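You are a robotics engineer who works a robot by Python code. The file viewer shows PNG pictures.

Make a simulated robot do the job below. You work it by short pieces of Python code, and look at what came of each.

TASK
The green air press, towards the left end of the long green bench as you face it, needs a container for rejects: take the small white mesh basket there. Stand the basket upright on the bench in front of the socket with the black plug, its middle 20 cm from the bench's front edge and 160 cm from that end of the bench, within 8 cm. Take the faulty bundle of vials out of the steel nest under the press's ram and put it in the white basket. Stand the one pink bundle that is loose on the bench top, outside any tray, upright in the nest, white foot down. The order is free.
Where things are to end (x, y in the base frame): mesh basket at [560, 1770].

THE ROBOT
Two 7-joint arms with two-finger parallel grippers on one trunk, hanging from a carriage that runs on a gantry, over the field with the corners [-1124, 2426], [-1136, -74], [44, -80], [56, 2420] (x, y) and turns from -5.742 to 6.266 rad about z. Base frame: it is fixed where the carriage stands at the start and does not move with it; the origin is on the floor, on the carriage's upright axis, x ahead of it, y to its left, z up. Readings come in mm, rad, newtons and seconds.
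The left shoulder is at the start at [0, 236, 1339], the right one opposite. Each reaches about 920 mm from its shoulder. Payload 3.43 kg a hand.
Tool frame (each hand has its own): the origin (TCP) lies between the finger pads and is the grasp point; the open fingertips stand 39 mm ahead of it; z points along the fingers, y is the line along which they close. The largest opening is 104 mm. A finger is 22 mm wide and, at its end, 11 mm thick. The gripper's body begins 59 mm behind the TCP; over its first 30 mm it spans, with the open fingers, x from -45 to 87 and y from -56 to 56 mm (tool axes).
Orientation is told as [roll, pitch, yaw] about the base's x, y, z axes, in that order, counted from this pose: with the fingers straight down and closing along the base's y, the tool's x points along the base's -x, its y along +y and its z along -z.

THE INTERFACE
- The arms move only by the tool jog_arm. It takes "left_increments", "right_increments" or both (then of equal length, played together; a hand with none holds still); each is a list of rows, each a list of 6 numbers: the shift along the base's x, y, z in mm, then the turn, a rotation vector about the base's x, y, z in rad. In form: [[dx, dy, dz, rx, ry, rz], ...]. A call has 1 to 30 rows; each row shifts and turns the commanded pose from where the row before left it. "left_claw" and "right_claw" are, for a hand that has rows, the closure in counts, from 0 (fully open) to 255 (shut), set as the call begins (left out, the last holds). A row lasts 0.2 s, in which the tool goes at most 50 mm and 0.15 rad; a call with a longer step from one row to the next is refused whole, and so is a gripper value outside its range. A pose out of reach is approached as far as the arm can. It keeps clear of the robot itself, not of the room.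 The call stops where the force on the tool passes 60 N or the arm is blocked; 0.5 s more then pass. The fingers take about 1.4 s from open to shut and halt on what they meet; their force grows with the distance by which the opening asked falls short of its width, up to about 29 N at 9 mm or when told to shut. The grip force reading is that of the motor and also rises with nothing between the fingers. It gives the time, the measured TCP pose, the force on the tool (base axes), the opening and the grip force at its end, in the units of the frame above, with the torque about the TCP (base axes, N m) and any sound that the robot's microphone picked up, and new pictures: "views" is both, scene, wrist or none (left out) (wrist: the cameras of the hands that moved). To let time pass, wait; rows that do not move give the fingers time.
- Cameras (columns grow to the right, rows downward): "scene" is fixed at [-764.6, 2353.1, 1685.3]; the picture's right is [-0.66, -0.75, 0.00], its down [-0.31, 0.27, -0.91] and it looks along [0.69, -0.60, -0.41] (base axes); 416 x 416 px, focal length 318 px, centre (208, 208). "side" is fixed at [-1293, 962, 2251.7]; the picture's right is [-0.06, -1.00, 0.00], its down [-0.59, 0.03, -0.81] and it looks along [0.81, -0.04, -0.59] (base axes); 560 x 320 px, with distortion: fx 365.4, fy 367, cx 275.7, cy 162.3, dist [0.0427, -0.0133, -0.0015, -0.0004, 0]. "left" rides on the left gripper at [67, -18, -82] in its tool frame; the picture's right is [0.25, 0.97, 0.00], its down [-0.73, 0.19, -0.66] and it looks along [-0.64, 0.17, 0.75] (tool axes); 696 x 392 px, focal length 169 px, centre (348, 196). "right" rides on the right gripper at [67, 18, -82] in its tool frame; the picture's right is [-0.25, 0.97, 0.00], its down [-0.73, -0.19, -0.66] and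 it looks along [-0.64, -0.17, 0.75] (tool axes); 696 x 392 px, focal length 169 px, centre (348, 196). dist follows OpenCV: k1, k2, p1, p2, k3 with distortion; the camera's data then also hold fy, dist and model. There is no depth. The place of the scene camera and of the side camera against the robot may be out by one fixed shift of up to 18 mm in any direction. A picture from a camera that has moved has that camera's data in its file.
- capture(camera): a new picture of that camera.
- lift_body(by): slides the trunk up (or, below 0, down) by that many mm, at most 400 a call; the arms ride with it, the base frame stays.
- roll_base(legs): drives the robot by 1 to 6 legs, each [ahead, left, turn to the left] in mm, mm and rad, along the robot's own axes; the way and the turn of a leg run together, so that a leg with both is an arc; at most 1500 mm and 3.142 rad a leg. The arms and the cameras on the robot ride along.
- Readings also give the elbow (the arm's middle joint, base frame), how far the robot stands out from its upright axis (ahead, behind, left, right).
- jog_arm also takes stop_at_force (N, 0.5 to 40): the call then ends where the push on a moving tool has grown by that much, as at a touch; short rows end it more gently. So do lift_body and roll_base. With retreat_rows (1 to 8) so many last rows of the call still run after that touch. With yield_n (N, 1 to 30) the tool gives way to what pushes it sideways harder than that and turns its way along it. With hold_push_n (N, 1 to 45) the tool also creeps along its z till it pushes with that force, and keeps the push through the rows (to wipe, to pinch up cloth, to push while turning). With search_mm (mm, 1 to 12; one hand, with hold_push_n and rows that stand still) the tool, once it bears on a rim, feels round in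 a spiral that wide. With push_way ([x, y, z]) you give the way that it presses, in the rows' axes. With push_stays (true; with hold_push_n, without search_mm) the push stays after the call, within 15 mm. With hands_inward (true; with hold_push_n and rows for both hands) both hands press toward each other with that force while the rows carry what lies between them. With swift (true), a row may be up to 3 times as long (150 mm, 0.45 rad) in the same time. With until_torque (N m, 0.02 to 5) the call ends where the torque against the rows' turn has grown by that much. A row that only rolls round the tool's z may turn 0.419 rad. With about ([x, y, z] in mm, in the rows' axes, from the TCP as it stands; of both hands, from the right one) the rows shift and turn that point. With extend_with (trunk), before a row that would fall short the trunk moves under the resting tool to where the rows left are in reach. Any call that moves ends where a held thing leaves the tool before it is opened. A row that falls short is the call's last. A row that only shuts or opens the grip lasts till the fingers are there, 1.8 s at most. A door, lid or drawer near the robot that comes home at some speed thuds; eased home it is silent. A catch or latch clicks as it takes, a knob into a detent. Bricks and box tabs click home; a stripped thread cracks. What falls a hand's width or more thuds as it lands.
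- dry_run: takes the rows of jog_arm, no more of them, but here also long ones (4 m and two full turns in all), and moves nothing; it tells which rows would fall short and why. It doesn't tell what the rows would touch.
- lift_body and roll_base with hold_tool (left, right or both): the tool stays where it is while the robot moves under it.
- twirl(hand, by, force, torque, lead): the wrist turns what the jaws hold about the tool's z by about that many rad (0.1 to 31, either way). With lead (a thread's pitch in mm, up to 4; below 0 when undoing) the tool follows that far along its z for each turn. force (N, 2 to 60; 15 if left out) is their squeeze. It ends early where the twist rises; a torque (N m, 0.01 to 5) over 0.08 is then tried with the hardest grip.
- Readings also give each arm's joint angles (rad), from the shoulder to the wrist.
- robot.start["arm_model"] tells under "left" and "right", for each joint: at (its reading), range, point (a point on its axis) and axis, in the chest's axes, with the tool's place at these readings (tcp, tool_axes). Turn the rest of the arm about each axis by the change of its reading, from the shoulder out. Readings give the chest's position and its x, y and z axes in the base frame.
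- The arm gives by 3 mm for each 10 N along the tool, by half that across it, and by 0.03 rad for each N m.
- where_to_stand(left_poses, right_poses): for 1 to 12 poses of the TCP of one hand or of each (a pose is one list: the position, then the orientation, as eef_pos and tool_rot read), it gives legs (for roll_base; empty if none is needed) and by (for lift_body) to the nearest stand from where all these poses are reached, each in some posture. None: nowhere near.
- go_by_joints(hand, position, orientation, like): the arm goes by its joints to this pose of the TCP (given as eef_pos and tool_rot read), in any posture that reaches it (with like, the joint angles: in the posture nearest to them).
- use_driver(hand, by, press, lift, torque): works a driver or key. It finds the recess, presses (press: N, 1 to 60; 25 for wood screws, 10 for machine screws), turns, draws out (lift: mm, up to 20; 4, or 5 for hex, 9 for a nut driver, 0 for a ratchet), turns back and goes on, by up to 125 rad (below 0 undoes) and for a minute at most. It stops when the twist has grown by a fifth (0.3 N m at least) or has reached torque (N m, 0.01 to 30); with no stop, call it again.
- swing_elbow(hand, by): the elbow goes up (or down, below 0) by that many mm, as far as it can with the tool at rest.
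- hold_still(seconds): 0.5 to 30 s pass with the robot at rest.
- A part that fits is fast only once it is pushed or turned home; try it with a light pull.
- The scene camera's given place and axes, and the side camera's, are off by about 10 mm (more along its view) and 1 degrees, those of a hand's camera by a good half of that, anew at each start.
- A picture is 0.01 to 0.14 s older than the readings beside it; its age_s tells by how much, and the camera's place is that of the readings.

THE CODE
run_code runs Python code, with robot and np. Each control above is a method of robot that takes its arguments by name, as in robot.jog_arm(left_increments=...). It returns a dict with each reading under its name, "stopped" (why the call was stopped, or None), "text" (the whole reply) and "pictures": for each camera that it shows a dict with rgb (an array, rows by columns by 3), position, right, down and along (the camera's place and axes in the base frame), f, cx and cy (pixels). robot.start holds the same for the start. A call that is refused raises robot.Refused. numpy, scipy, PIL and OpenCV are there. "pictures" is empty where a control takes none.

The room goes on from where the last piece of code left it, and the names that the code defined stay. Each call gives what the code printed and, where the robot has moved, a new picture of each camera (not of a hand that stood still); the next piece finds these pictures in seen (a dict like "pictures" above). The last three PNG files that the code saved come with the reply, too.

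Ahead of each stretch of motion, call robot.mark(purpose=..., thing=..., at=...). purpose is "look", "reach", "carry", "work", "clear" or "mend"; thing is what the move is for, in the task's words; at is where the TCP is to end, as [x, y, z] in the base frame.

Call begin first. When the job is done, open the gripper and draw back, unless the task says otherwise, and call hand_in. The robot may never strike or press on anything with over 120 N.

Request:
begin()

```text
The code runs in /workdir/runs/start0.
clock: 0.0
left_eef_pos: [328.8, -5.2, 1034.1]
left_tool_rot: [0.001, -0.001, 0.0]
left_wrist_force: [0.2, -0.9, 0.2]
left_moment: [-0.01, -0.01, 0.0]
left_opening: 103.8
left_grip_force: 0.0
left_joint angles: [-0.63, -0.571, 1.36, 1.239, 1.19, -2.745, 1.82]
left_elbow: [43.4, 205.8, 1115.2]
right_eef_pos: [304.7, -458.0, 1079.7]
right_tool_rot: [-0.001, -0.003, -0.001]
right_wrist_force: [0.1, 0.0, -0.3]
right_moment: [-0.01, -0.01, -0.04]
right_opening: 104.1
right_grip_force: 0.0
right_joint angles: [0.634, -0.827, 1.66, 1.232, 1.847, 2.861, 1.215]
right_elbow: [20.4, -250.2, 1148.1]
trunk travel left (down, up): [-352.0, 288.0]
robot x, y, heading: [-0.5, 3.1, -0.002]
stands out: [386.0, 186.0, 373.0, 524.0]
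chest position: [-0.8, 0.1, 1337.5]
chest axes: [[1.0, 0.0, 0.0], [0.0, 1.0, 0.0], [0.0, 0.0, 1.0]]
at 0 s; pictures: scene, right, left, side
```

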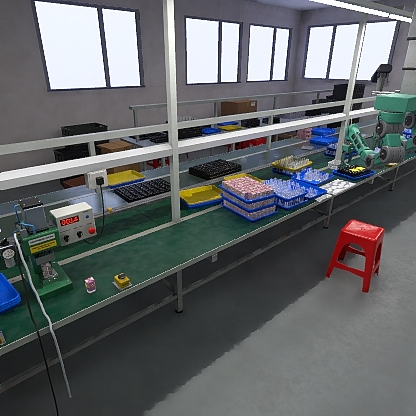

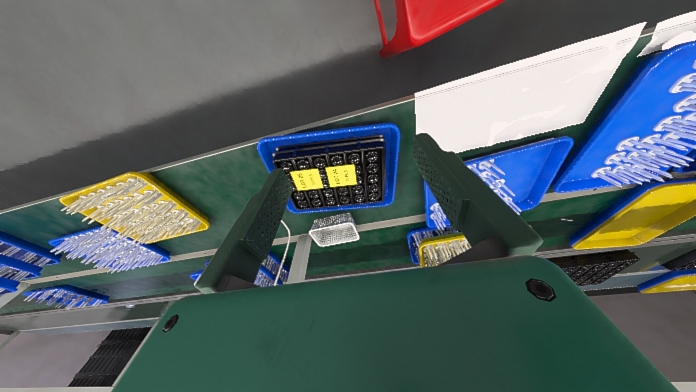

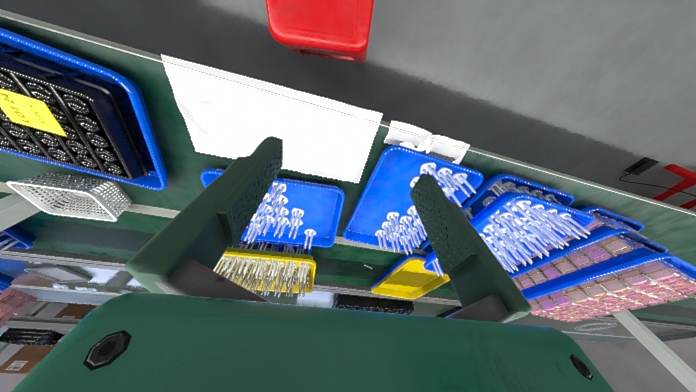

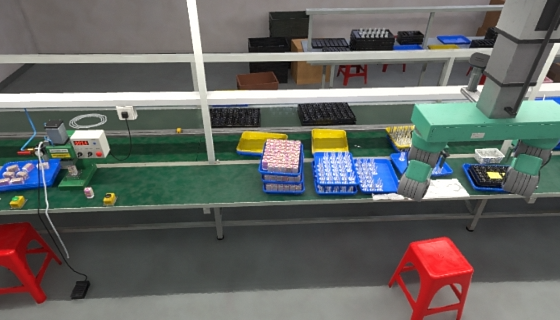

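```python
from PIL import Image
import cv2, json
S=robot.start
print(S.keys())
for k,v in S['pictures'].items():
    print(k,{a:(b if a!='rgb' else b.shape) for a,b in v.items()})
print(json.dumps(S['arm_model'],default=str))
def save(pic,name,box=None,sc=3):
    im=Image.fromarray(pic['rgb'].astype(np.uint8))
    if box: im=im.crop(box)
    im=im.resize((int(im.width*sc),int(im.height*sc)),Image.LANCZOS)
    im.save(name)
P=S['pictures']
save(P['scene'],'a.png',(0,160,200,340),5)
save(P['side'],'b.png',(0,90,200,230),6)
save(P['side'],'c.png',(380,90,560,230),6)
```

```text
dict_keys(['stopped', 'text', 'clock', 'left_eef_pos', 'left_tool_rot', 'left_wrist_force', 'left_moment', 'left_opening', 'left_grip_force', 'left_joint angles', 'left_elbow', 'right_eef_pos', 'right_tool_rot', 'right_wrist_force', 'right_moment', 'right_opening', 'right_grip_force', 'right_joint angles', 'right_elbow', 'trunk travel left (down, up)', 'robot x, y, heading', 'stands out', 'chest position', 'chest axes', 'pictures', 'arm_model'])
scene {'position': array([-764.6, 2353.1, 1685.3]), 'right': array([-0.6581, -0.753 ,  0.    ]), 'down': array([-0.3109,  0.2717, -0.9108]), 'along': array([ 0.6858, -0.5993, -0.4129]), 'f': 317.8, 'cx': 208.0, 'cy': 208.0, 'age_s': 0.031, 'rgb': (416, 416, 3)}
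right {'position': array([ 236. , -440.6, 1162.4]), 'right': array([ 0.2551,  0.967 , -0.0012]), 'down': array([ 0.7265, -0.1909,  0.6601]), 'along': array([ 0.638 , -0.1692, -0.7512]), 'f': 168.6, 'cx': 348.0, 'cy': 196.0, 'age_s': 0.023, 'rgb': (392, 696, 3)}
left {'position': array([ 261.9,  -21.8, 1113.8]), 'right': array([-0.2514,  0.9679, -0.0014]), 'down': array([0.7294, 0.1904, 0.6571]), 'along': array([ 0.6363,  0.1642, -0.7538]), 'f': 168.6, 'cx': 348.0, 'cy': 196.0, 'age_s': 0.035, 'rgb': (392, 696, 3)}
side {'position': array([-1293. ,   962. ,  2251.7]), 'right': array([-0.0557, -0.9984,  0.    ]), 'down': array([-0.5899,  0.0329, -0.8068]), 'along': array([ 0.8056, -0.0449, -0.5908]), 'f': 365.4, 'cx': 275.7, 'cy': 162.3, 'fy': 367.0, 'dist': array([ 0.0427, -0.0133, -0.0015, -0.0004,  0.    ]), 'model': 'radial', 'age_s': 0.022, 'rgb': (320, 560, 3)}
{"left": {"at": [-0.63059, -0.57107, 1.35979, 1.23988, 1.18979, -2.74628, 1.82038], "range": [[-1.8675, 1.8675], [-1.15192, 2.16421], [-0.45379, 1.65806], [0.03491, 2.56563], [-2.86234, 2.86234], [-2.86234, 2.86234], [-3.00197, 3.00197]], "point": [[0.0, 235.9, 102.8], [0.0, 235.9, 0.0], [-70.6, 287.4, -136.0], [43.4, 204.2, -223.4], [144.1, 130.7, -203.7], [329.7, -4.7, -90.5], [329.7, -4.8, -160.5]], "axis": [[0.0, 0.0, 1.0], [-0.5896, -0.8077, 0.0], [-0.5896, -0.8077, 0.0], [-0.5896, -0.8077, 0.0], [-0.7245, 0.5289, -0.442], [-0.8392, 0.214, 0.5], [-0.0002, 0.0001, 1.0]], "slides": [false, false, false, false, false, false, false], "tcp": [329.7, -4.8, -305.0], "tool_axes": [[-1.0, 0.0001, -0.0002], [0.0001, 1.0, -0.0001], [0.0002, -0.0001, -1.0]]}, "right": {"at": [0.63286, -0.82694, 1.65998, 1.23168, 1.84726, 2.8599, 1.2144], "range": [[-1.8675, 1.8675], [-1.15192, 2.16421], [-0.45379, 1.65806], [0.03491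, 2.56563], [-2.86234, 2.86234], [-2.86234, 2.86234], [-3.00197, 3.00197]], "point": [[0.0, -235.9, 102.8], [0.0, -235.9, 0.0], [-95.9, -165.5, -109.5], [20.9, -251.2, -190.5], [120.8, -324.5, -166.4], [302.6, -457.9, -44.9], [302.9, -458.0, -114.9]], "axis": [[0.0, 0.0, -1.0], [-0.5914, -0.8064, 0.0], [-0.5914, -0.8064, 0.0], [-0.5914, -0.8064, 0.0], [0.71, -0.5207, 0.4741], [0.8134, -0.3035, -0.4963], [0.0038, -0.0025, -1.0]], "slides": [false, false, false, false, false, false, false], "tcp": [303.4, -458.4, -259.4], "tool_axes": [[-1.0, 0.0001, -0.0038], [0.0001, 1.0, -0.0025], [0.0038, -0.0025, -1.0]]}}
at 0 s; pictures: a.png, b.png, c.png
```

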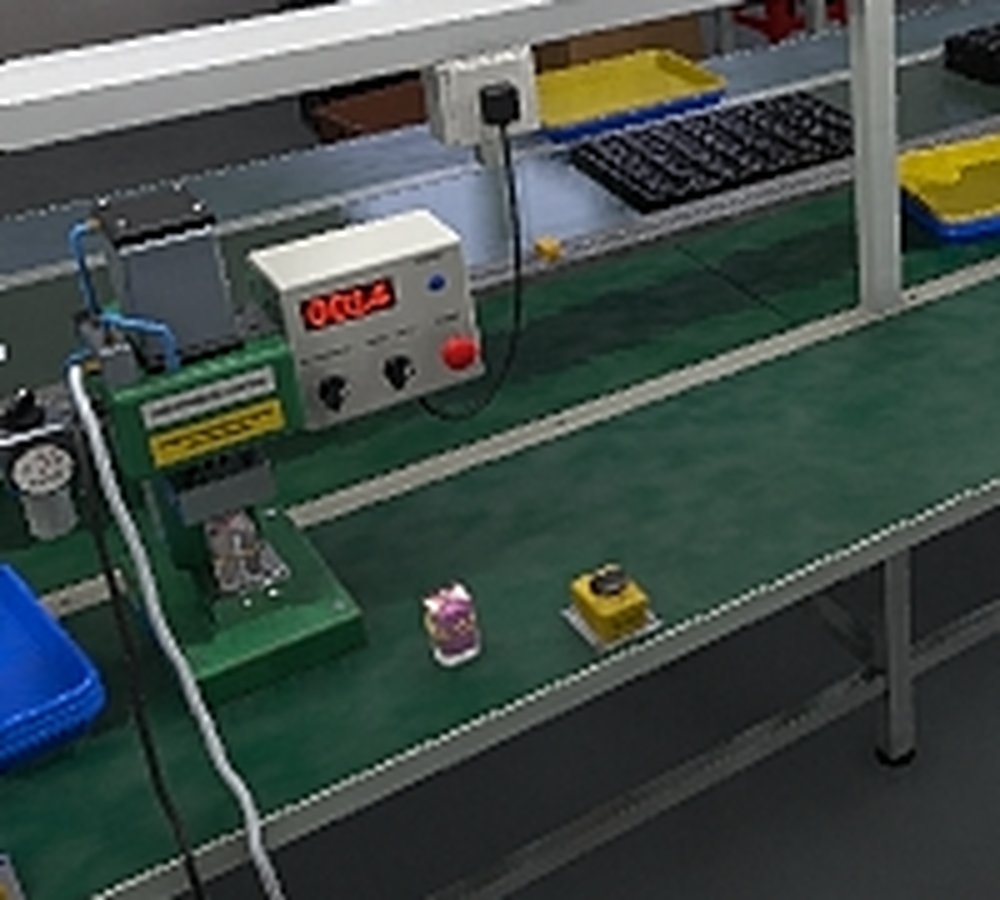

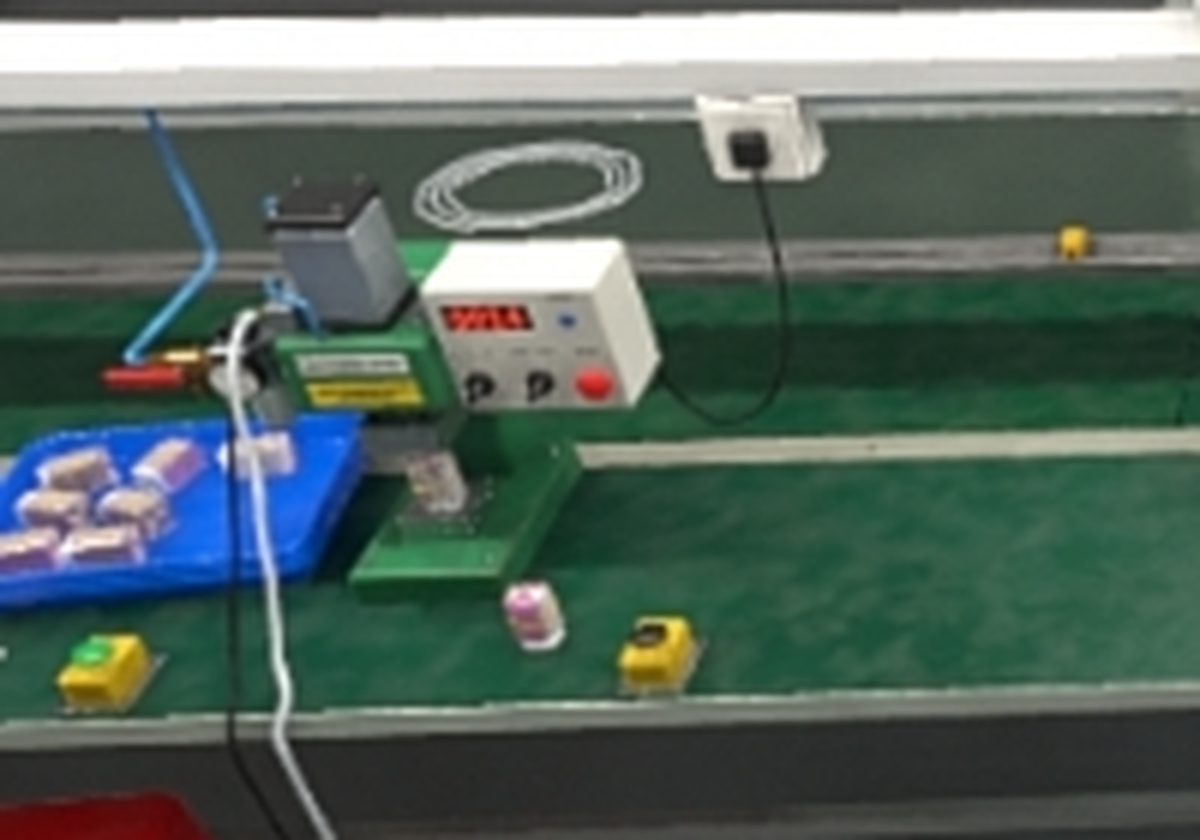

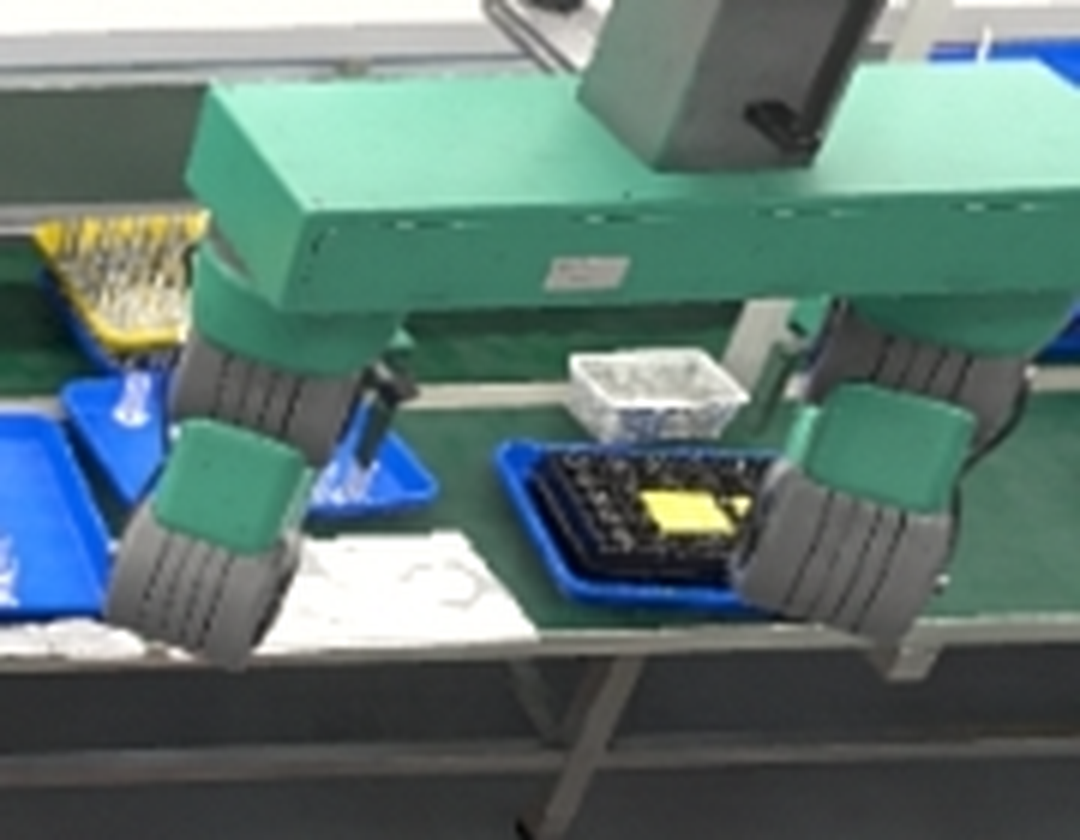

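```python
def ray(pic,u,v):
    f=pic['f'];fy=pic.get('fy',f)
    if 'dist' in pic and pic['dist'] is not None:
        K=np.array([[f,0,pic['cx']],[0,fy,pic['cy']],[0,0,1.]])
        x,y=cv2.undistortPoints(np.array([[[u,v]]],float),K,np.array(pic['dist'],float))[0,0]
    else:
        x=(u-pic['cx'])/f;y=(v-pic['cy'])/fy
    d=np.array(pic['along'])+x*np.array(pic['right'])+y*np.array(pic['down'])
    return np.array(pic['position'],float),d/np.linalg.norm(d)
def onz(pic,u,v,z):
    o,d=ray(pic,u,v);return o+d*(z-o[2])/d[2]
def onx(pic,u,v,x):
    o,d=ray(pic,u,v);return o+d*(x-o[0])/d[0]
def tri(obs):
    A=np.zeros((3,3));b=np.zeros(3);R=[]
    for pic,u,v in obs:
        o,d=ray(pic,u,v);M=np.eye(3)-np.outer(d,d);A+=M;b+=M@o;R.append((o,M))
    p=np.linalg.solve(A,b)
    return p.round(1),[round(float(np.linalg.norm(M@(p-o))),1) for o,M in R]
def proj(pic,p):
    q=np.array(p,float)-np.array(pic['position'])
    z=q@np.array(pic['along']);x=q@np.array(pic['right'])/z;y=q@np.array(pic['down'])/z
    if 'dist' in pic and pic['dist'] is not None:
        k1,k2,p1,p2,k3=pic['dist'];r2=x*x+y*y;c=1+k1*r2+k2*r2*r2+k3*r2**3
        x,y=x*c+2*p1*x*y+p2*(r2+2*x*x),y*c+p1*(r2+2*y*y)+2*p2*x*y
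    return np.array([pic['cx']+pic['f']*x,pic['cy']+pic.get('fy',pic['f'])*y])
from PIL import ImageDraw
def zoom(pic,name,box,sc=6,pts=None,step=10):
    im=Image.fromarray(pic['rgb'].astype(np.uint8)).crop(box)
    im=im.resize((int(im.width*sc),int(im.height*sc)),Image.BICUBIC)
    d=ImageDraw.Draw(im)
    for u in range((box[0]//step+1)*step,box[2],step):
        x=(u+.5-box[0])*sc; d.line([x,0,x,8],fill='yellow'); d.text((x-8,10),str(u),fill='yellow')
    for v in range((box[1]//step+1)*step,box[3],step):
        y=(v+.5-box[1])*sc; d.line([0,y,8,y],fill='yellow'); d.text((10,y-5),str(v),fill='yellow')
    if pts is not None:
        for p in pts:
            u,v=proj(pic,p); x=(u+.5-box[0])*sc;y=(v+.5-box[1])*sc
            d.ellipse([x-3,y-3,x+3,y+3],outline='red')
    im.save(name)
zoom(P['right'],'a.png',(270,170,410,290),8)
zoom(P['left'],'b.png',(0,140,180,260),6)
zoom(P['side'],'c.png',(450,130,530,200),12)
```

```text
at 0 s; pictures: a.png, b.png, c.png
```

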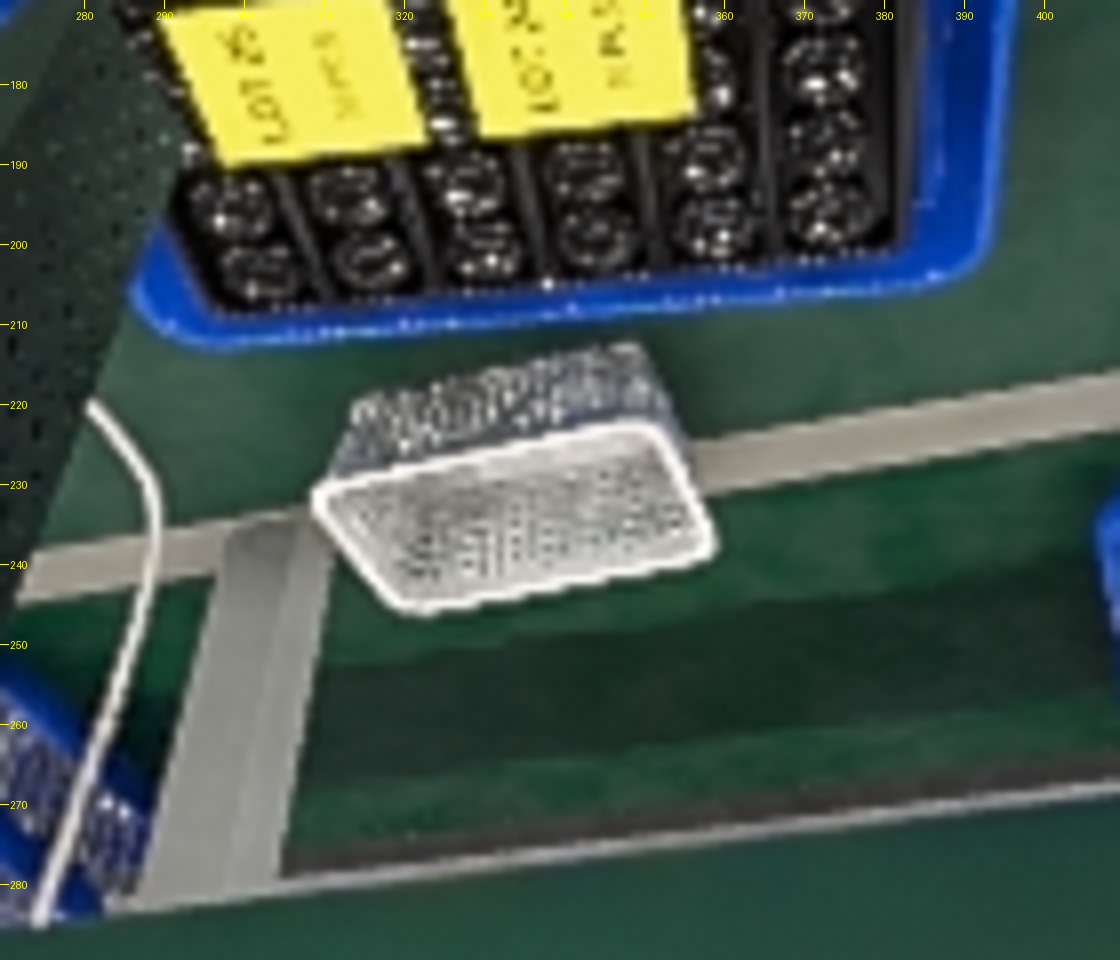

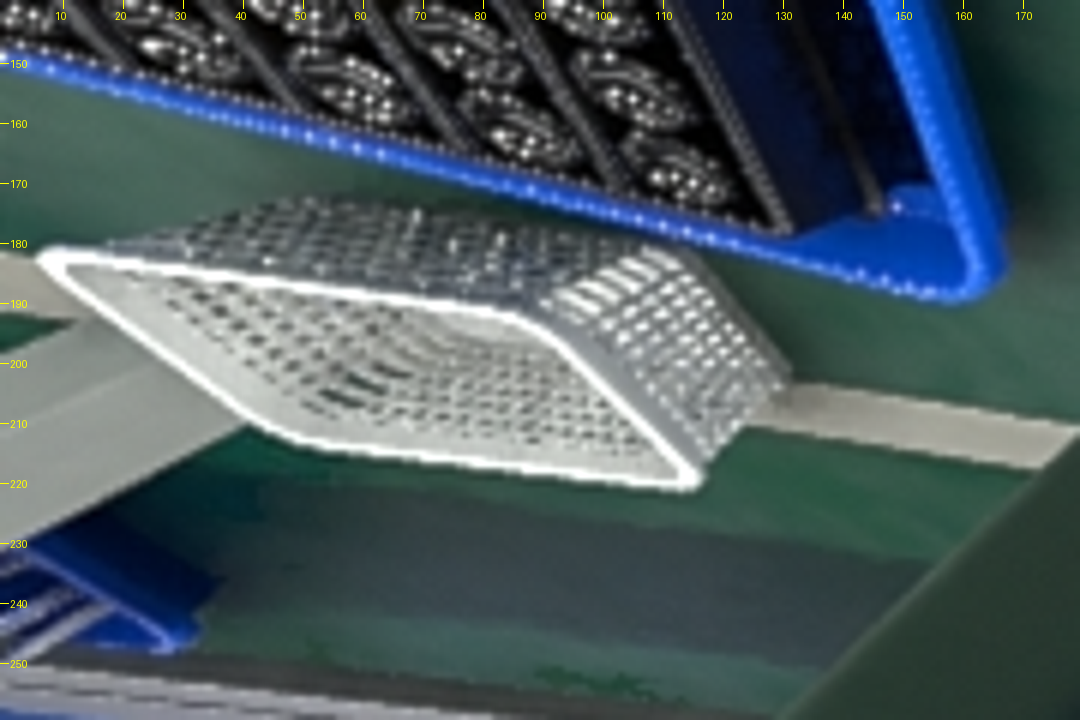

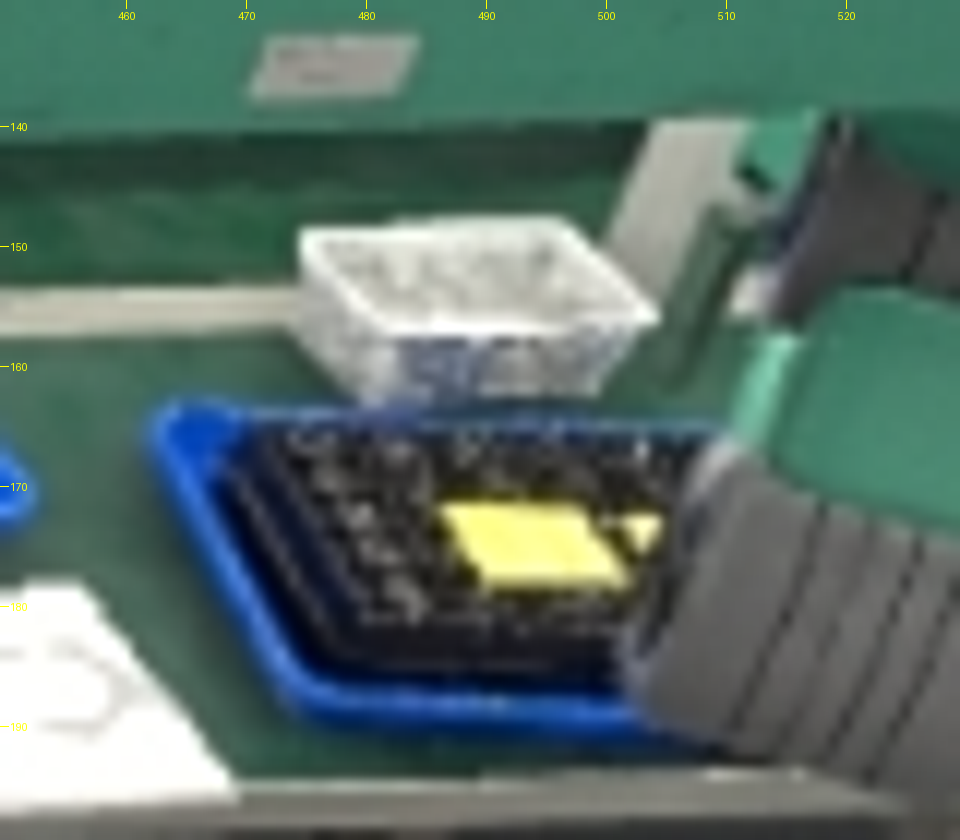

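```python
R_,L_,Sd,Sc=P['right'],P['left'],P['side'],P['scene']
cs={'near right':((308,230.8),(5,181.7),(504,155.8)),'near left':((351.8,222),(88,192),(481,157)),'far left':((359,238.3),(116,221),(474.5,148.8)),'far right':((320,246),(47,213),(496,147.8))}
for k,(a,b,c) in cs.items():
    print(k,tri([(R_,*a),(L_,*b)]),tri([(R_,*a),(L_,*b),(Sd,*c)]))
print('bottom nl',tri([(R_,349,212.3),(L_,111,180.5)]))
print('bottom nr',tri([(R_,314,219.3),(L_,47,172.5)]))
print('paper corner',tri([(R_,415,93),(L_,161,54)]))
print('paper corner2',tri([(R_,646,22),(L_,382,112)]))
print('loose bundle foot',tri([(Sc,90.8,291.5),(Sd,89.5,197)]))
print('loose top',tri([(Sc,89,279.5),(Sd,87.5,189)]))
print('button',tri([(Sc,121,275.5),(Sd,107.7,194.7)]))
print('plug',tri([(Sc,100,180),(Sd,124,114.5)]))
print('red btn',tri([(Sc,91.5,230),(Sd,98.5,153.5)]))
print('press base corner',tri([(Sc,72,281.5),(Sd,83,186)]),tri([(Sc,40,296),(Sd,58,186.3)]))
print('faulty',tri([(Sc,47,269),(Sd,72,170)]))
```

```text
near right (array([ 657.7, -692. ,  813.1]), [5.4, 5.4]) (array([ 657.1, -690. ,  812.7]), [5.1, 6.0, 2.9])
near left (array([ 647.1, -535.8,  814.9]), [4.3, 4.3]) (array([ 649.4, -533.8,  813.1]), [5.3, 5.3, 5.8])
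far left (array([ 746. , -533. ,  814.6]), [7.5, 7.5]) (array([ 746.6, -532.7,  814. ]), [7.4, 7.6, 1.1])
far right (array([ 755.8, -685.9,  814.4]), [6.5, 6.5]) (array([ 754.5, -685.6,  813.6]), [5.1, 7.8, 2.7])
bottom nl (array([ 658.6, -547.9,  758.9]), [4.2, 4.2])
bottom nr (array([ 664.7, -681.2,  759.9]), [6.6, 6.6])
paper corner (array([ 344.2, -321.4,  747.6]), [2.0, 2.0])
paper corner2 (array([336.9,  69.2, 741.6]), [1.4, 1.4])
loose bundle foot (array([ 448.1, 1995.7,  755.8]), [3.5, 3.5])
loose top (array([ 453.7, 1991.8,  815.5]), [2.5, 2.5])
button (array([ 406. , 1863.6,  803.3]), [4.3, 4.3])
plug (array([ 726.7, 1769.9, 1160.1]), [4.2, 4.2])
red btn (array([ 556.2, 1910.5,  996.3]), [4.7, 4.7])
press base corner (array([ 515.6, 2046.8,  793.4]), [0.4, 0.4]) (array([ 503.9, 2185.3,  800.7]), [4.7, 4.7])
faulty (array([ 592. , 2119.5,  857.4]), [2.7, 2.7])
at 0 s; pictures: none, as the robot has not moved
```

```python
zoom(P['scene'],'a.png',(0,0,416,416),3,step=20)
zoom(P['side'],'b.png',(0,0,560,320),2.5,step=20)
zoom(P['right'],'c.png',(0,0,696,392),2,step=20)
```

```text
at 0 s; pictures: a.png, b.png, c.png
```

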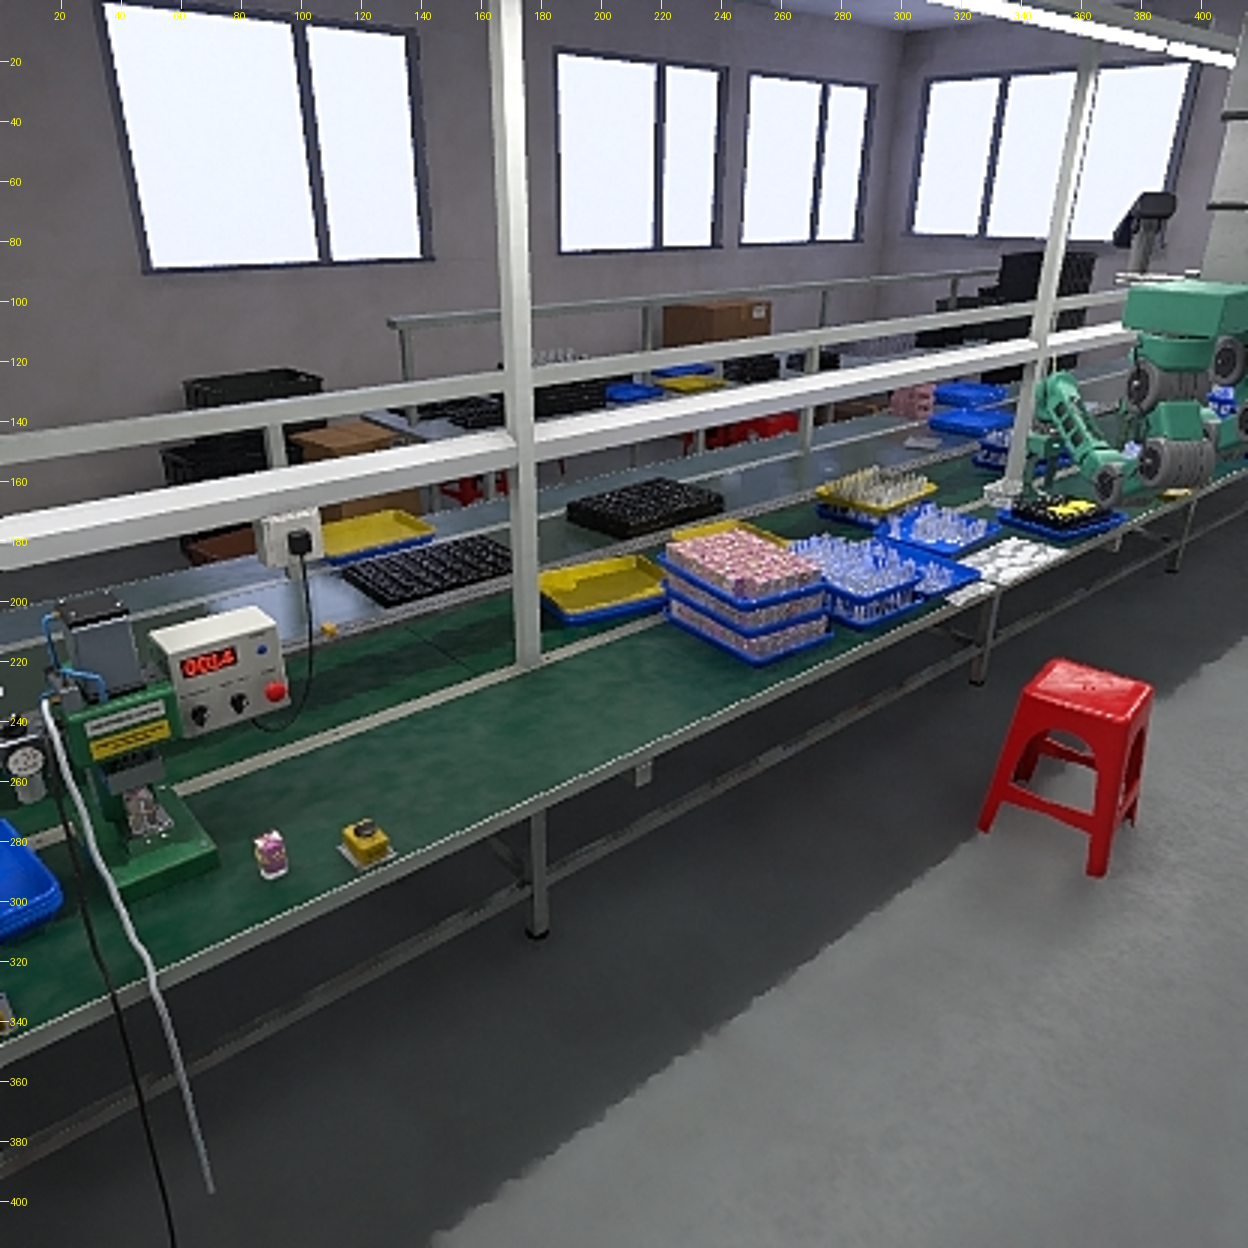

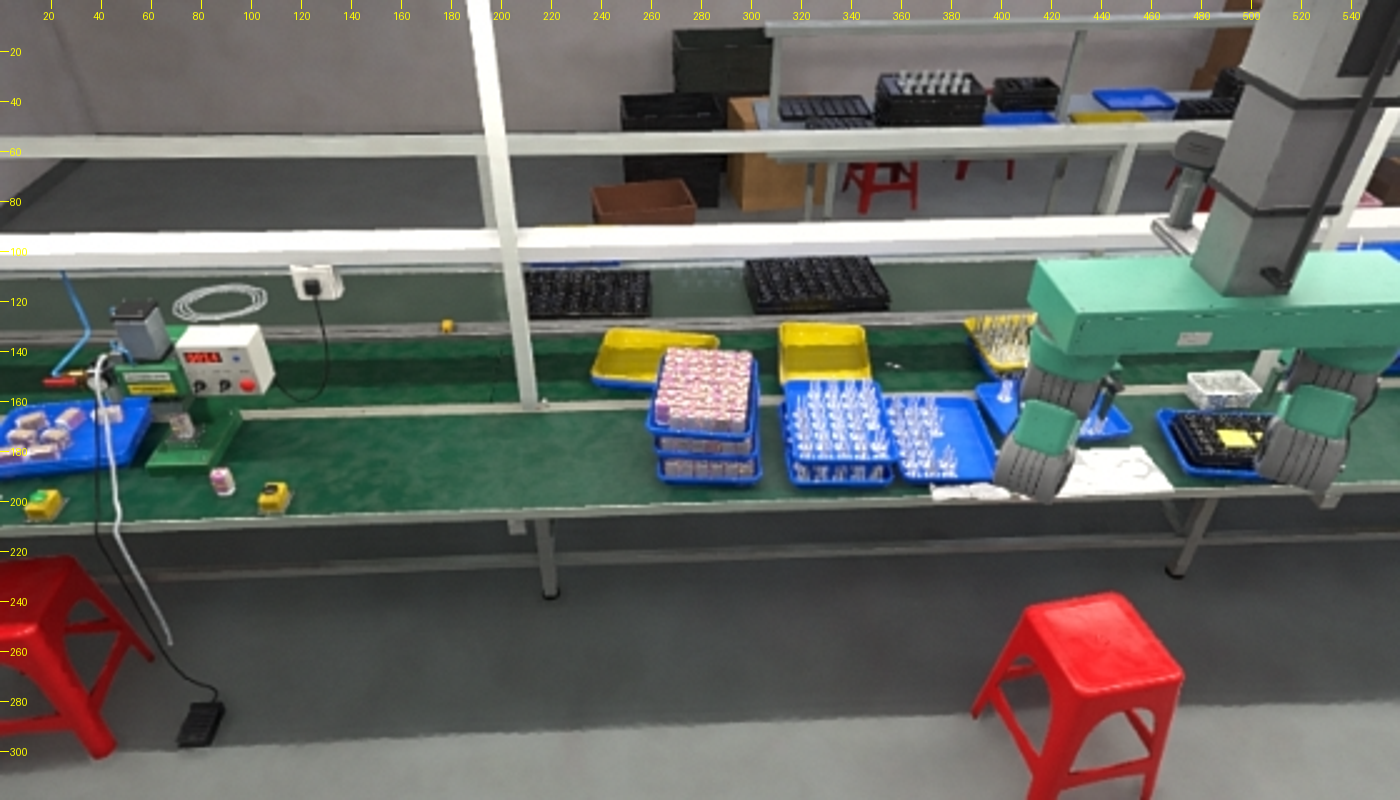

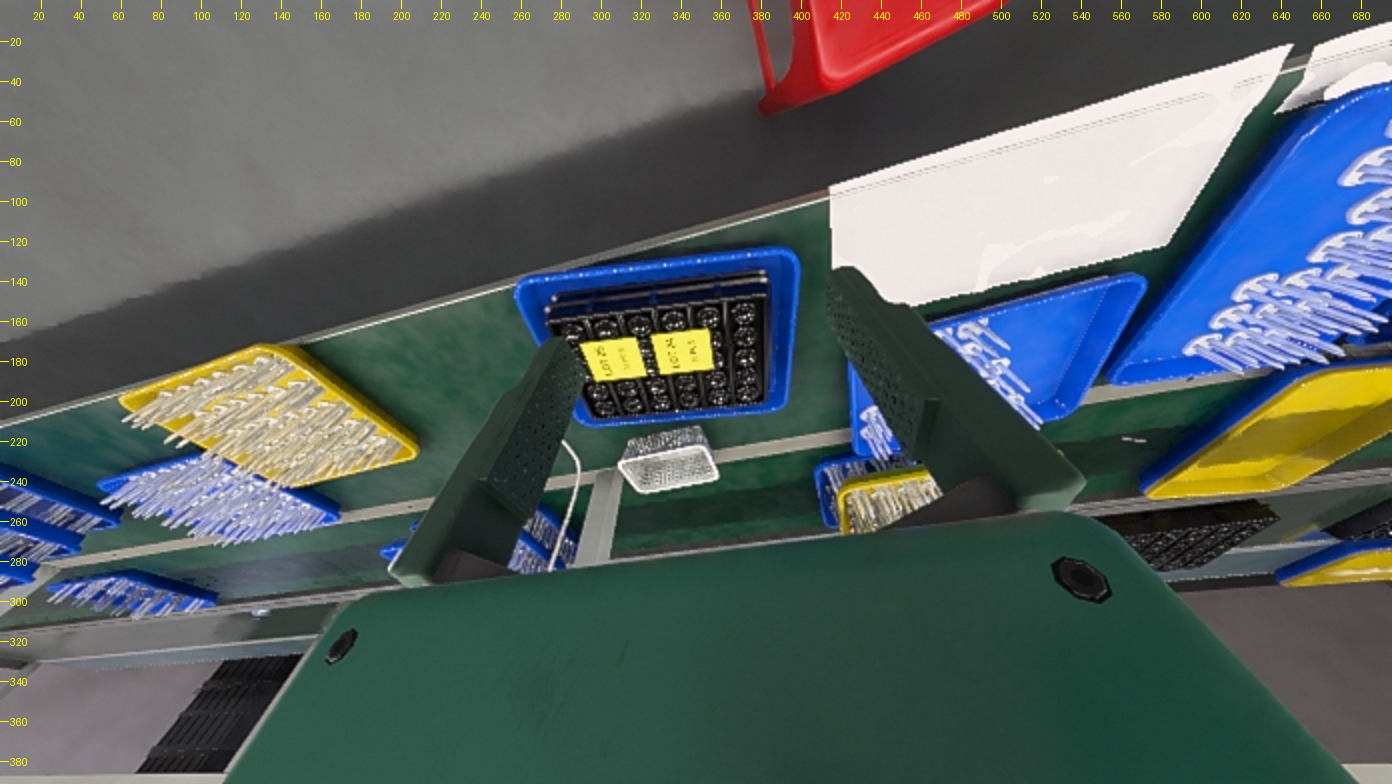

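```python
print('post foot',tri([(Sc,176.5,222),(Sd,211.5,163)]))
print('beam low at post',tri([(Sc,171,153),(Sd,200,103)]))
print('beam top at post',tri([(Sc,171,147),(Sd,199.5,97)]))
print('stack top nl',tri([(Sc,247,191),(Sd,264,166)]),tri([(Sc,222,182),(Sd,265,140)]))
print('post by basket',onz(R_,298,236,750),onz(R_,307,234,750))
print('white cable',onz(R_,280.5,220,750), onx(R_,274,285,730),onx(R_,288.5,235,700))
for u,v in [(0,212),(100,180),(250,143),(400,100)]: print(onz(R_,u,v,750))
for u,v in [(20,212),(100,208.5),(200,205),(300,201)]: print(onz(Sd,u,v,750))
print('black tray top',tri([(R_,382,200),(L_,131,178)]))
from scipy.spatial.transform import Rotation as Rot
R0=np.diag([-1.,1,-1])
def Rof(rpy): return Rot.from_euler('xyz',rpy).as_matrix()@R0
def rpyof(R): return Rot.from_matrix(R@R0.T).as_euler('xyz')
for rpy in ([0,0,0],[0,-0.3,0],[0,-0.5,0],[0,-.7,0]):
  print(rpy,robot.where_to_stand(right_poses=[[697,-535,815]+rpy,[697,-535,900]+rpy])['text'])
print(robot.where_to_stand(right_poses=[[652,-612,815,0,0,1.57]])['text'])
print(robot.where_to_stand(right_poses=[[652,-612,815,0,0,-1.57]])['text'])
```

```text
post foot (array([ 765.1, 1291.3,  749.8]), [3.7, 3.7])
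beam low at post (array([ 758.1, 1312.2, 1211.9]), [2.8, 2.8])
beam top at post (array([ 759.6, 1310.2, 1248.9]), [4.9, 4.9])
stack top nl (array([474.7, 935.7, 945.6]), [12.0, 12.0]) (array([731.9, 919.1, 946.6]), [3.2, 3.2])
post by basket [ 745.88708384 -788.47698494  750.        ] [ 742.62615037 -747.01102765  750.        ]
white cable [ 637.43023178 -807.01209115  750.        ] [ 730.         -817.74998823  943.93973886] [ 700.         -800.00507936  774.8282615 ]
[  344.43969973 -1752.94825557   750.        ]
[  334.42805591 -1239.66521098   750.        ]
[ 348.50230776 -729.56444669  750.        ]
[ 346.83865939 -353.6367793   750.        ]
[ 351.09011498 2349.7305414   750.        ]
[ 353.43045874 1905.62458237  750.        ]
[ 349.19672891 1324.60494473  750.        ]
[350.51194957 722.45103261 750.        ]
black tray top (array([ 584.9, -429.9,  806.2]), [4.8, 4.8])
[0, 0, 0] legs: [[41.0, -79.7, 0.0], [0.0, 0.0, 1.047]]
by: -200.0
[0, -0.3, 0] legs: [[41.1, -69.7, 0.0], [0.0, 0.0, 0.524]]
by: -200.0
[0, -0.5, 0] legs: [[41.1, -69.7, 0.0], [0.0, 0.0, 0.262]]
by: -200.0
[0, -0.7, 0] legs: [[41.0, -79.7, 0.0]]
by: -300.0
legs: [[41.0, -79.7, 0.0], [0.0, 0.0, 0.524]]
by: -300.0
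legs: [[41.0, -79.7, 0.0], [0.0, 0.0, 0.524]]
by: -300.0
at 0 s; pictures: scene, side
```

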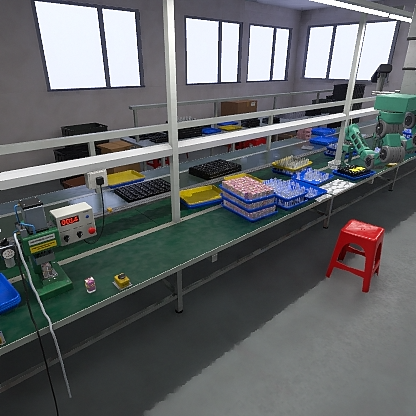

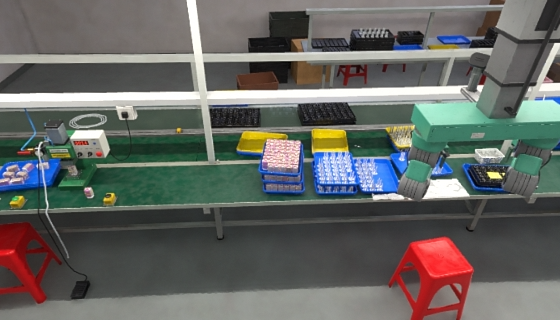

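```python
from scipy.optimize import least_squares
AM=S['arm_model']
def fk(h,q):
    m=AM[h];R=np.eye(3);t=np.zeros(3);pts=[]
    for i in range(7):
        a=np.array(m['axis'][i]);a=a/np.linalg.norm(a);p=np.array(m['point'][i])
        pts.append(R@p+t)
        Ri=Rot.from_rotvec(a*(q[i]-m['at'][i])).as_matrix()
        t=R@(p-Ri@p)+t;R=R@Ri
    return R@np.array(m['tcp'])+t,R@np.array(m['tool_axes']).T,np.array(pts)
def ik(h,p,R,chest,head=0,q0=None):
    Rc=Rot.from_euler('z',head).as_matrix()
    pl=Rc.T@(np.array(p,float)-chest);Rl=Rc.T@R
    rg=np.array(AM[h]['range']);q0=np.clip(np.array(AM[h]['at'] if q0 is None else q0),rg[:,0]+1e-3,rg[:,1]-1e-3)
    def f(q):
        a,b,_=fk(h,q);return np.r_[a-pl,200*Rot.from_matrix(b@Rl.T).as_rotvec(),0.3*(q-q0)]
    s=least_squares(f,q0,bounds=(rg[:,0],rg[:,1]))
    return s.x,np.linalg.norm(s.fun[:6]),(fk(h,s.x)[2]@Rc.T+chest)
np.set_printoptions(precision=3,suppress=True,linewidth=150)
q=list(AM['right']['at'])
for j3,j4 in [(0,0.035),(0.1,0.3),(0.3,0.3),(0.5,0.5)]:
    q[2]=j3;q[3]=j4;pp=fk('right',q)[2];print(j3,j4,np.linalg.norm(pp[5]-pp[1]))
def Rtool(d,yax):
    z=np.array(d,float);z/=np.linalg.norm(z);y=np.array(yax,float);y=y-z*(y@z);y/=np.linalg.norm(y);return np.c_[np.cross(y,z),y,z]
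for pitch in (0.3,0.4,0.5):
  R=Rot.from_euler('x',-0.15).as_matrix()@Rof([0,-pitch,0])
  for dz in (0,-50,-100,-150):
    q,e,pp=ik('right',[690,-534,822],R,np.array([41,-75,1337+dz]));print(pitch,dz,q,round(e,1),np.linalg.norm(pp[5]-pp[1]).round(),pp[3].round())
```

```text
0 0.035 701.2419041745868
0.1 0.3 700.2140654846639
0.3 0.3 690.1584833928267
0.5 0.5 660.9338276838
0.3 0 [0.317 0.727 0.183 0.432 2.765 1.187 2.496] 0.0 691.0 [ 286. -391. 1147.]
0.3 -50 [0.317 0.584 0.392 0.513 2.707 1.368 2.426] 0.0 670.0 [ 273. -387. 1093.]
0.3 -100 [0.317 0.519 0.521 0.57  2.652 1.521 2.363] 0.0 652.0 [ 268. -385. 1047.]
0.3 -150 [0.317 0.496 0.611 0.611 2.597 1.661 2.301] 0.0 638.0 [ 268. -385. 1006.]
0.4 0 [0.33  0.565 0.319 0.492 2.835 1.113 2.482] 0.0 678.0 [ 264. -387. 1127.]
0.4 -50 [0.33  0.455 0.488 0.568 2.781 1.278 2.427] 0.0 656.0 [ 253. -383. 1077.]
0.4 -100 [0.33  0.4   0.604 0.625 2.73  1.425 2.374] 0.0 637.0 [ 249. -382. 1033.]
0.4 -150 [0.33  0.382 0.689 0.666 2.677 1.561 2.322] 0.0 621.0 [ 249. -382.  992.]
0.5 0 [ 0.336  0.691 -0.224  1.002  2.862  1.117  2.459] 3.2 666.0 [ 239. -380. 1085.]
0.5 -50 [0.343 0.355 0.534 0.636 2.862 1.182 2.423] 0.0 644.0 [ 234. -380. 1063.]
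0.5 -100 [0.343 0.298 0.665 0.673 2.814 1.318 2.383] 0.0 624.0 [ 231. -379. 1021.]
0.5 -150 [0.343 0.28  0.748 0.716 2.764 1.453 2.339] 0.0 607.0 [ 232. -379.  980.]
at 0 s; pictures: none, as the robot has not moved
```

```python
last=S
def upd(r):
    global last; last=r; return r
def pose(h): return np.array(last[h+'_eef_pos'],float),Rof(last[h+'_tool_rot'])
def show(r,hs=('left','right')):
    print('stopped',r['stopped'],'clock',r['clock'],'base',r['robot x, y, heading'],'chest',r['chest position'])
    for h in hs: print(h,r[h+'_eef_pos'],r[h+'_tool_rot'],'F',r[h+'_wrist_force'],'M',r[h+'_moment'],'open',r[h+'_opening'],r[h+'_grip_force'],'q',r[h+'_joint angles'],'elb',r[h+'_elbow'])
from scipy.spatial.transform import Slerp
def path(p0,Ra,wps,vmax=40,wmax=0.12,n=None,rnd=30):
    # wps: list of (p,R); rounded corners, eased ends
    ps=[np.array(p0,float)]+[np.array(w[0],float) for w in wps]
    Rs=[Ra]
    for w in wps: Rs.append(Rs[-1] if w[1] is None else w[1])
    seg=[max(np.linalg.norm(ps[i+1]-ps[i])/vmax,Rot.from_matrix(Rs[i+1]@Rs[i].T).magnitude()/wmax,1e-3) for i in range(len(wps))]
    T=np.r_[0,np.cumsum(seg)]
    if n is None: n=max(2,int(np.ceil(T[-1]+2)))
    w=np.ones(n)
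    if n>=5: w[0]=w[-1]=1/3;w[1]=w[-2]=2/3
    elif n>=3: w[0]=w[-1]=.5
    s=np.r_[0,np.cumsum(w)]/w.sum()*T[-1];s=np.clip(s,0,T[-1])
    ps=np.array(ps)
    def pl(t): return np.array([np.interp(t,T,ps[:,k]) for k in range(3)])
    PP=[]
    for t in s:
        hw=min(rnd/vmax,t,T[-1]-t)
        PP.append(np.mean([pl(t+a) for a in np.linspace(-hw,hw,11)],0))
    RR=Slerp(T,Rot.from_matrix(Rs))(s)
    rows=[list(map(float,np.r_[PP[i+1]-PP[i],(RR[i+1]*RR[i].inv()).as_rotvec()])) for i in range(n)]
    return rows,np.array(PP),RR
def rows_to(h,wps,**k):
    p,R=pose(h);return path(p,R,wps,**k)[0]
def claw(mm): return int(round(np.clip(255*(1-mm/104),0,255)))
Rb=Rot.from_euler('z',0.03).as_matrix()@Rot.from_euler('x',-0.13).as_matrix()@Rof([0,-0.3,0])
gb=np.array([697,-535,814.]);pre=gb-Rb[:,2]*95
print(Rb,pre)
robot.mark(purpose='reach',thing='small white mesh basket',at=gb.tolist())
r=upd(robot.roll_base(legs=[[38,-74,0]]));show(r)
rows=rows_to('right',[(pre,Rb)])
print(len(rows));print(robot.dry_run(right_increments=rows)['text'])
```

```text
[[-0.954 -0.03   0.299]
 [-0.067  0.991 -0.115]
 [-0.293 -0.13  -0.947]] [ 668.585 -524.082  903.991]
stopped None clock 1.4 base [39.8, -68.6, -0.0] chest [39.4, -71.8, 1338.9]
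left [368.4, -78.8, 1034.7] [0.001, 0.0, -0.003] F [-0.7, 0.4, 0.1] M [0.0, 0.01, 0.01] open 103.8 0.1 q [-0.63, -0.571, 1.36, 1.241, 1.19, -2.745, 1.82] elb [82.8, 130.7, 1114.5]
right [341.0, -532.3, 1080.0] [-0.003, -0.003, -0.002] F [-1.3, -0.5, 0.1] M [0.03, -0.01, 0.02] open 104.1 0.0 q [0.634, -0.827, 1.66, 1.232, 1.847, 2.861, 1.215] elb [58.6, -321.9, 1147.8]
12
every row is in reach
at 1 s; pictures: scene, right, left, side
```

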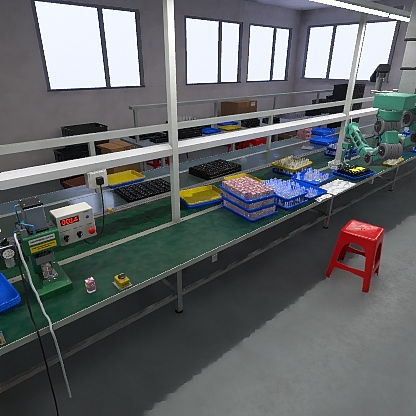

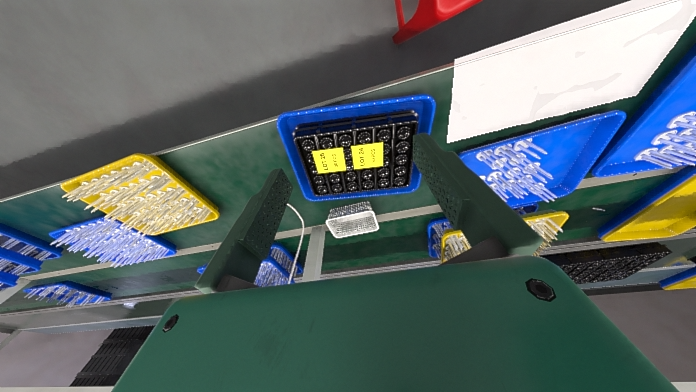

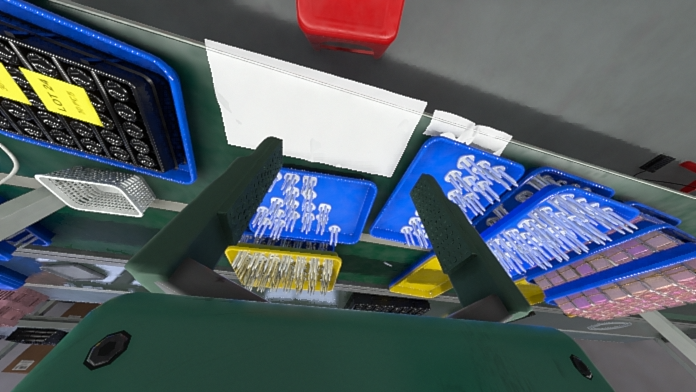

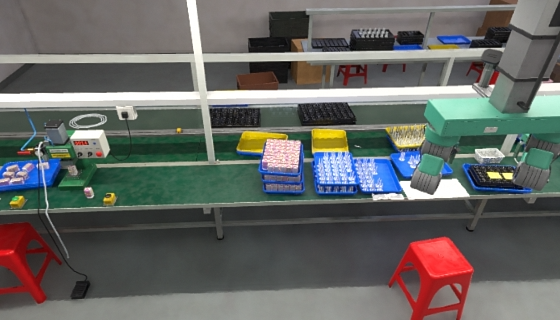

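```python
P1=dict(seen)
print(robot.dry_run(right_increments=rows_to('right',[(pre,Rb),(gb,Rb)]))['text'])
r=upd(robot.jog_arm(right_increments=rows,right_claw=claw(50)));show(r)
```

```text
every row is in reach
stopped None clock 4.3 base [39.9, -69.0, -0.0] chest [40.0, -73.3, 1336.8]
left [368.4, -78.7, 1034.5] [0.001, 0.0, -0.001] F [0.3, -0.9, 0.3] M [0.0, 0.0, 0.0] open 103.8 0.0 q [-0.63, -0.572, 1.367, 1.236, 1.194, -2.751, 1.824] elb [85.4, 130.6, 1115.7]
right [670.0, -523.0, 903.7] [-0.13, -0.297, 0.065] F [0.3, -0.9, 0.6] M [-0.02, -0.01, 0.0] open 50.8 0.1 q [0.323, 0.466, 0.415, 0.754, 2.669, 1.564, 2.311] elb [246.5, -378.9, 1119.7]
at 4 s; pictures: scene, right, side
```

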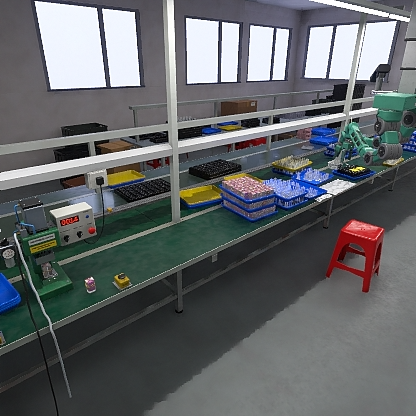

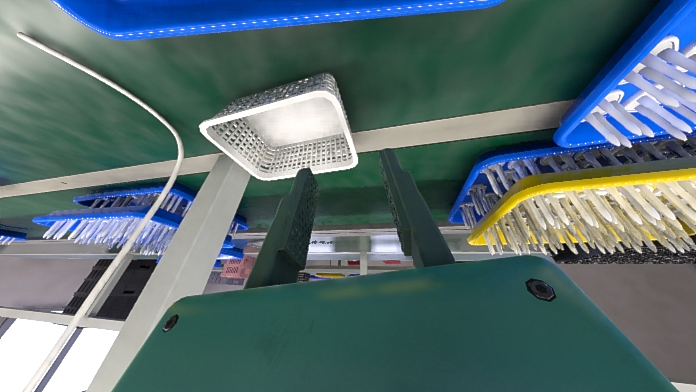

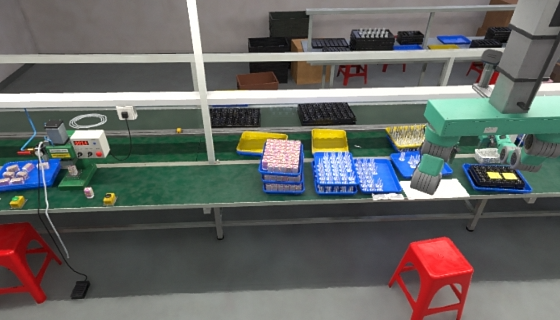

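```python
P2=dict(seen);c=P2['right']
c2={'near right':(196,124),'near left':(335,87.5),'far left':(359.5,166.5),'far right':(262,182)}
for k in cs:
    print(k,tri([(R_,*cs[k][0]),(L_,*cs[k][1]),(c,*c2[k])]),tri([(R_,*cs[k][0]),(c,*c2[k])]),onz(c,*c2[k],812))
zoom(c,'a.png',(180,50,420,220),5,pts=[gb,gb+Rb[:,2]*39])
```

```text
near right (array([ 656.9, -690.5,  812.5]), [4.7, 6.3, 2.7]) (array([ 659.2, -695.4,  805. ]), [0.2, 0.2]) [ 655.735 -686.805  812.   ]
near left (array([ 646.9, -534.7,  815.3]), [4.7, 4.0, 1.5]) (array([ 653. , -537.1,  804. ]), [1.1, 1.1]) [ 649.188 -534.168  812.   ]
far left (array([ 744.1, -530.8,  815.9]), [7.8, 7.3, 1.7]) (array([ 791.3, -540. ,  774.4]), [2.7, 2.7]) [ 748.851 -529.93   812.   ]
far right (array([ 757.8, -685.8,  813.4]), [6.9, 6.2, 2.5]) (array([ 768.2, -694. ,  801.9]), [3.2, 3.2]) [ 760.78  -685.395  812.   ]
at 4 s; pictures: a.png
```

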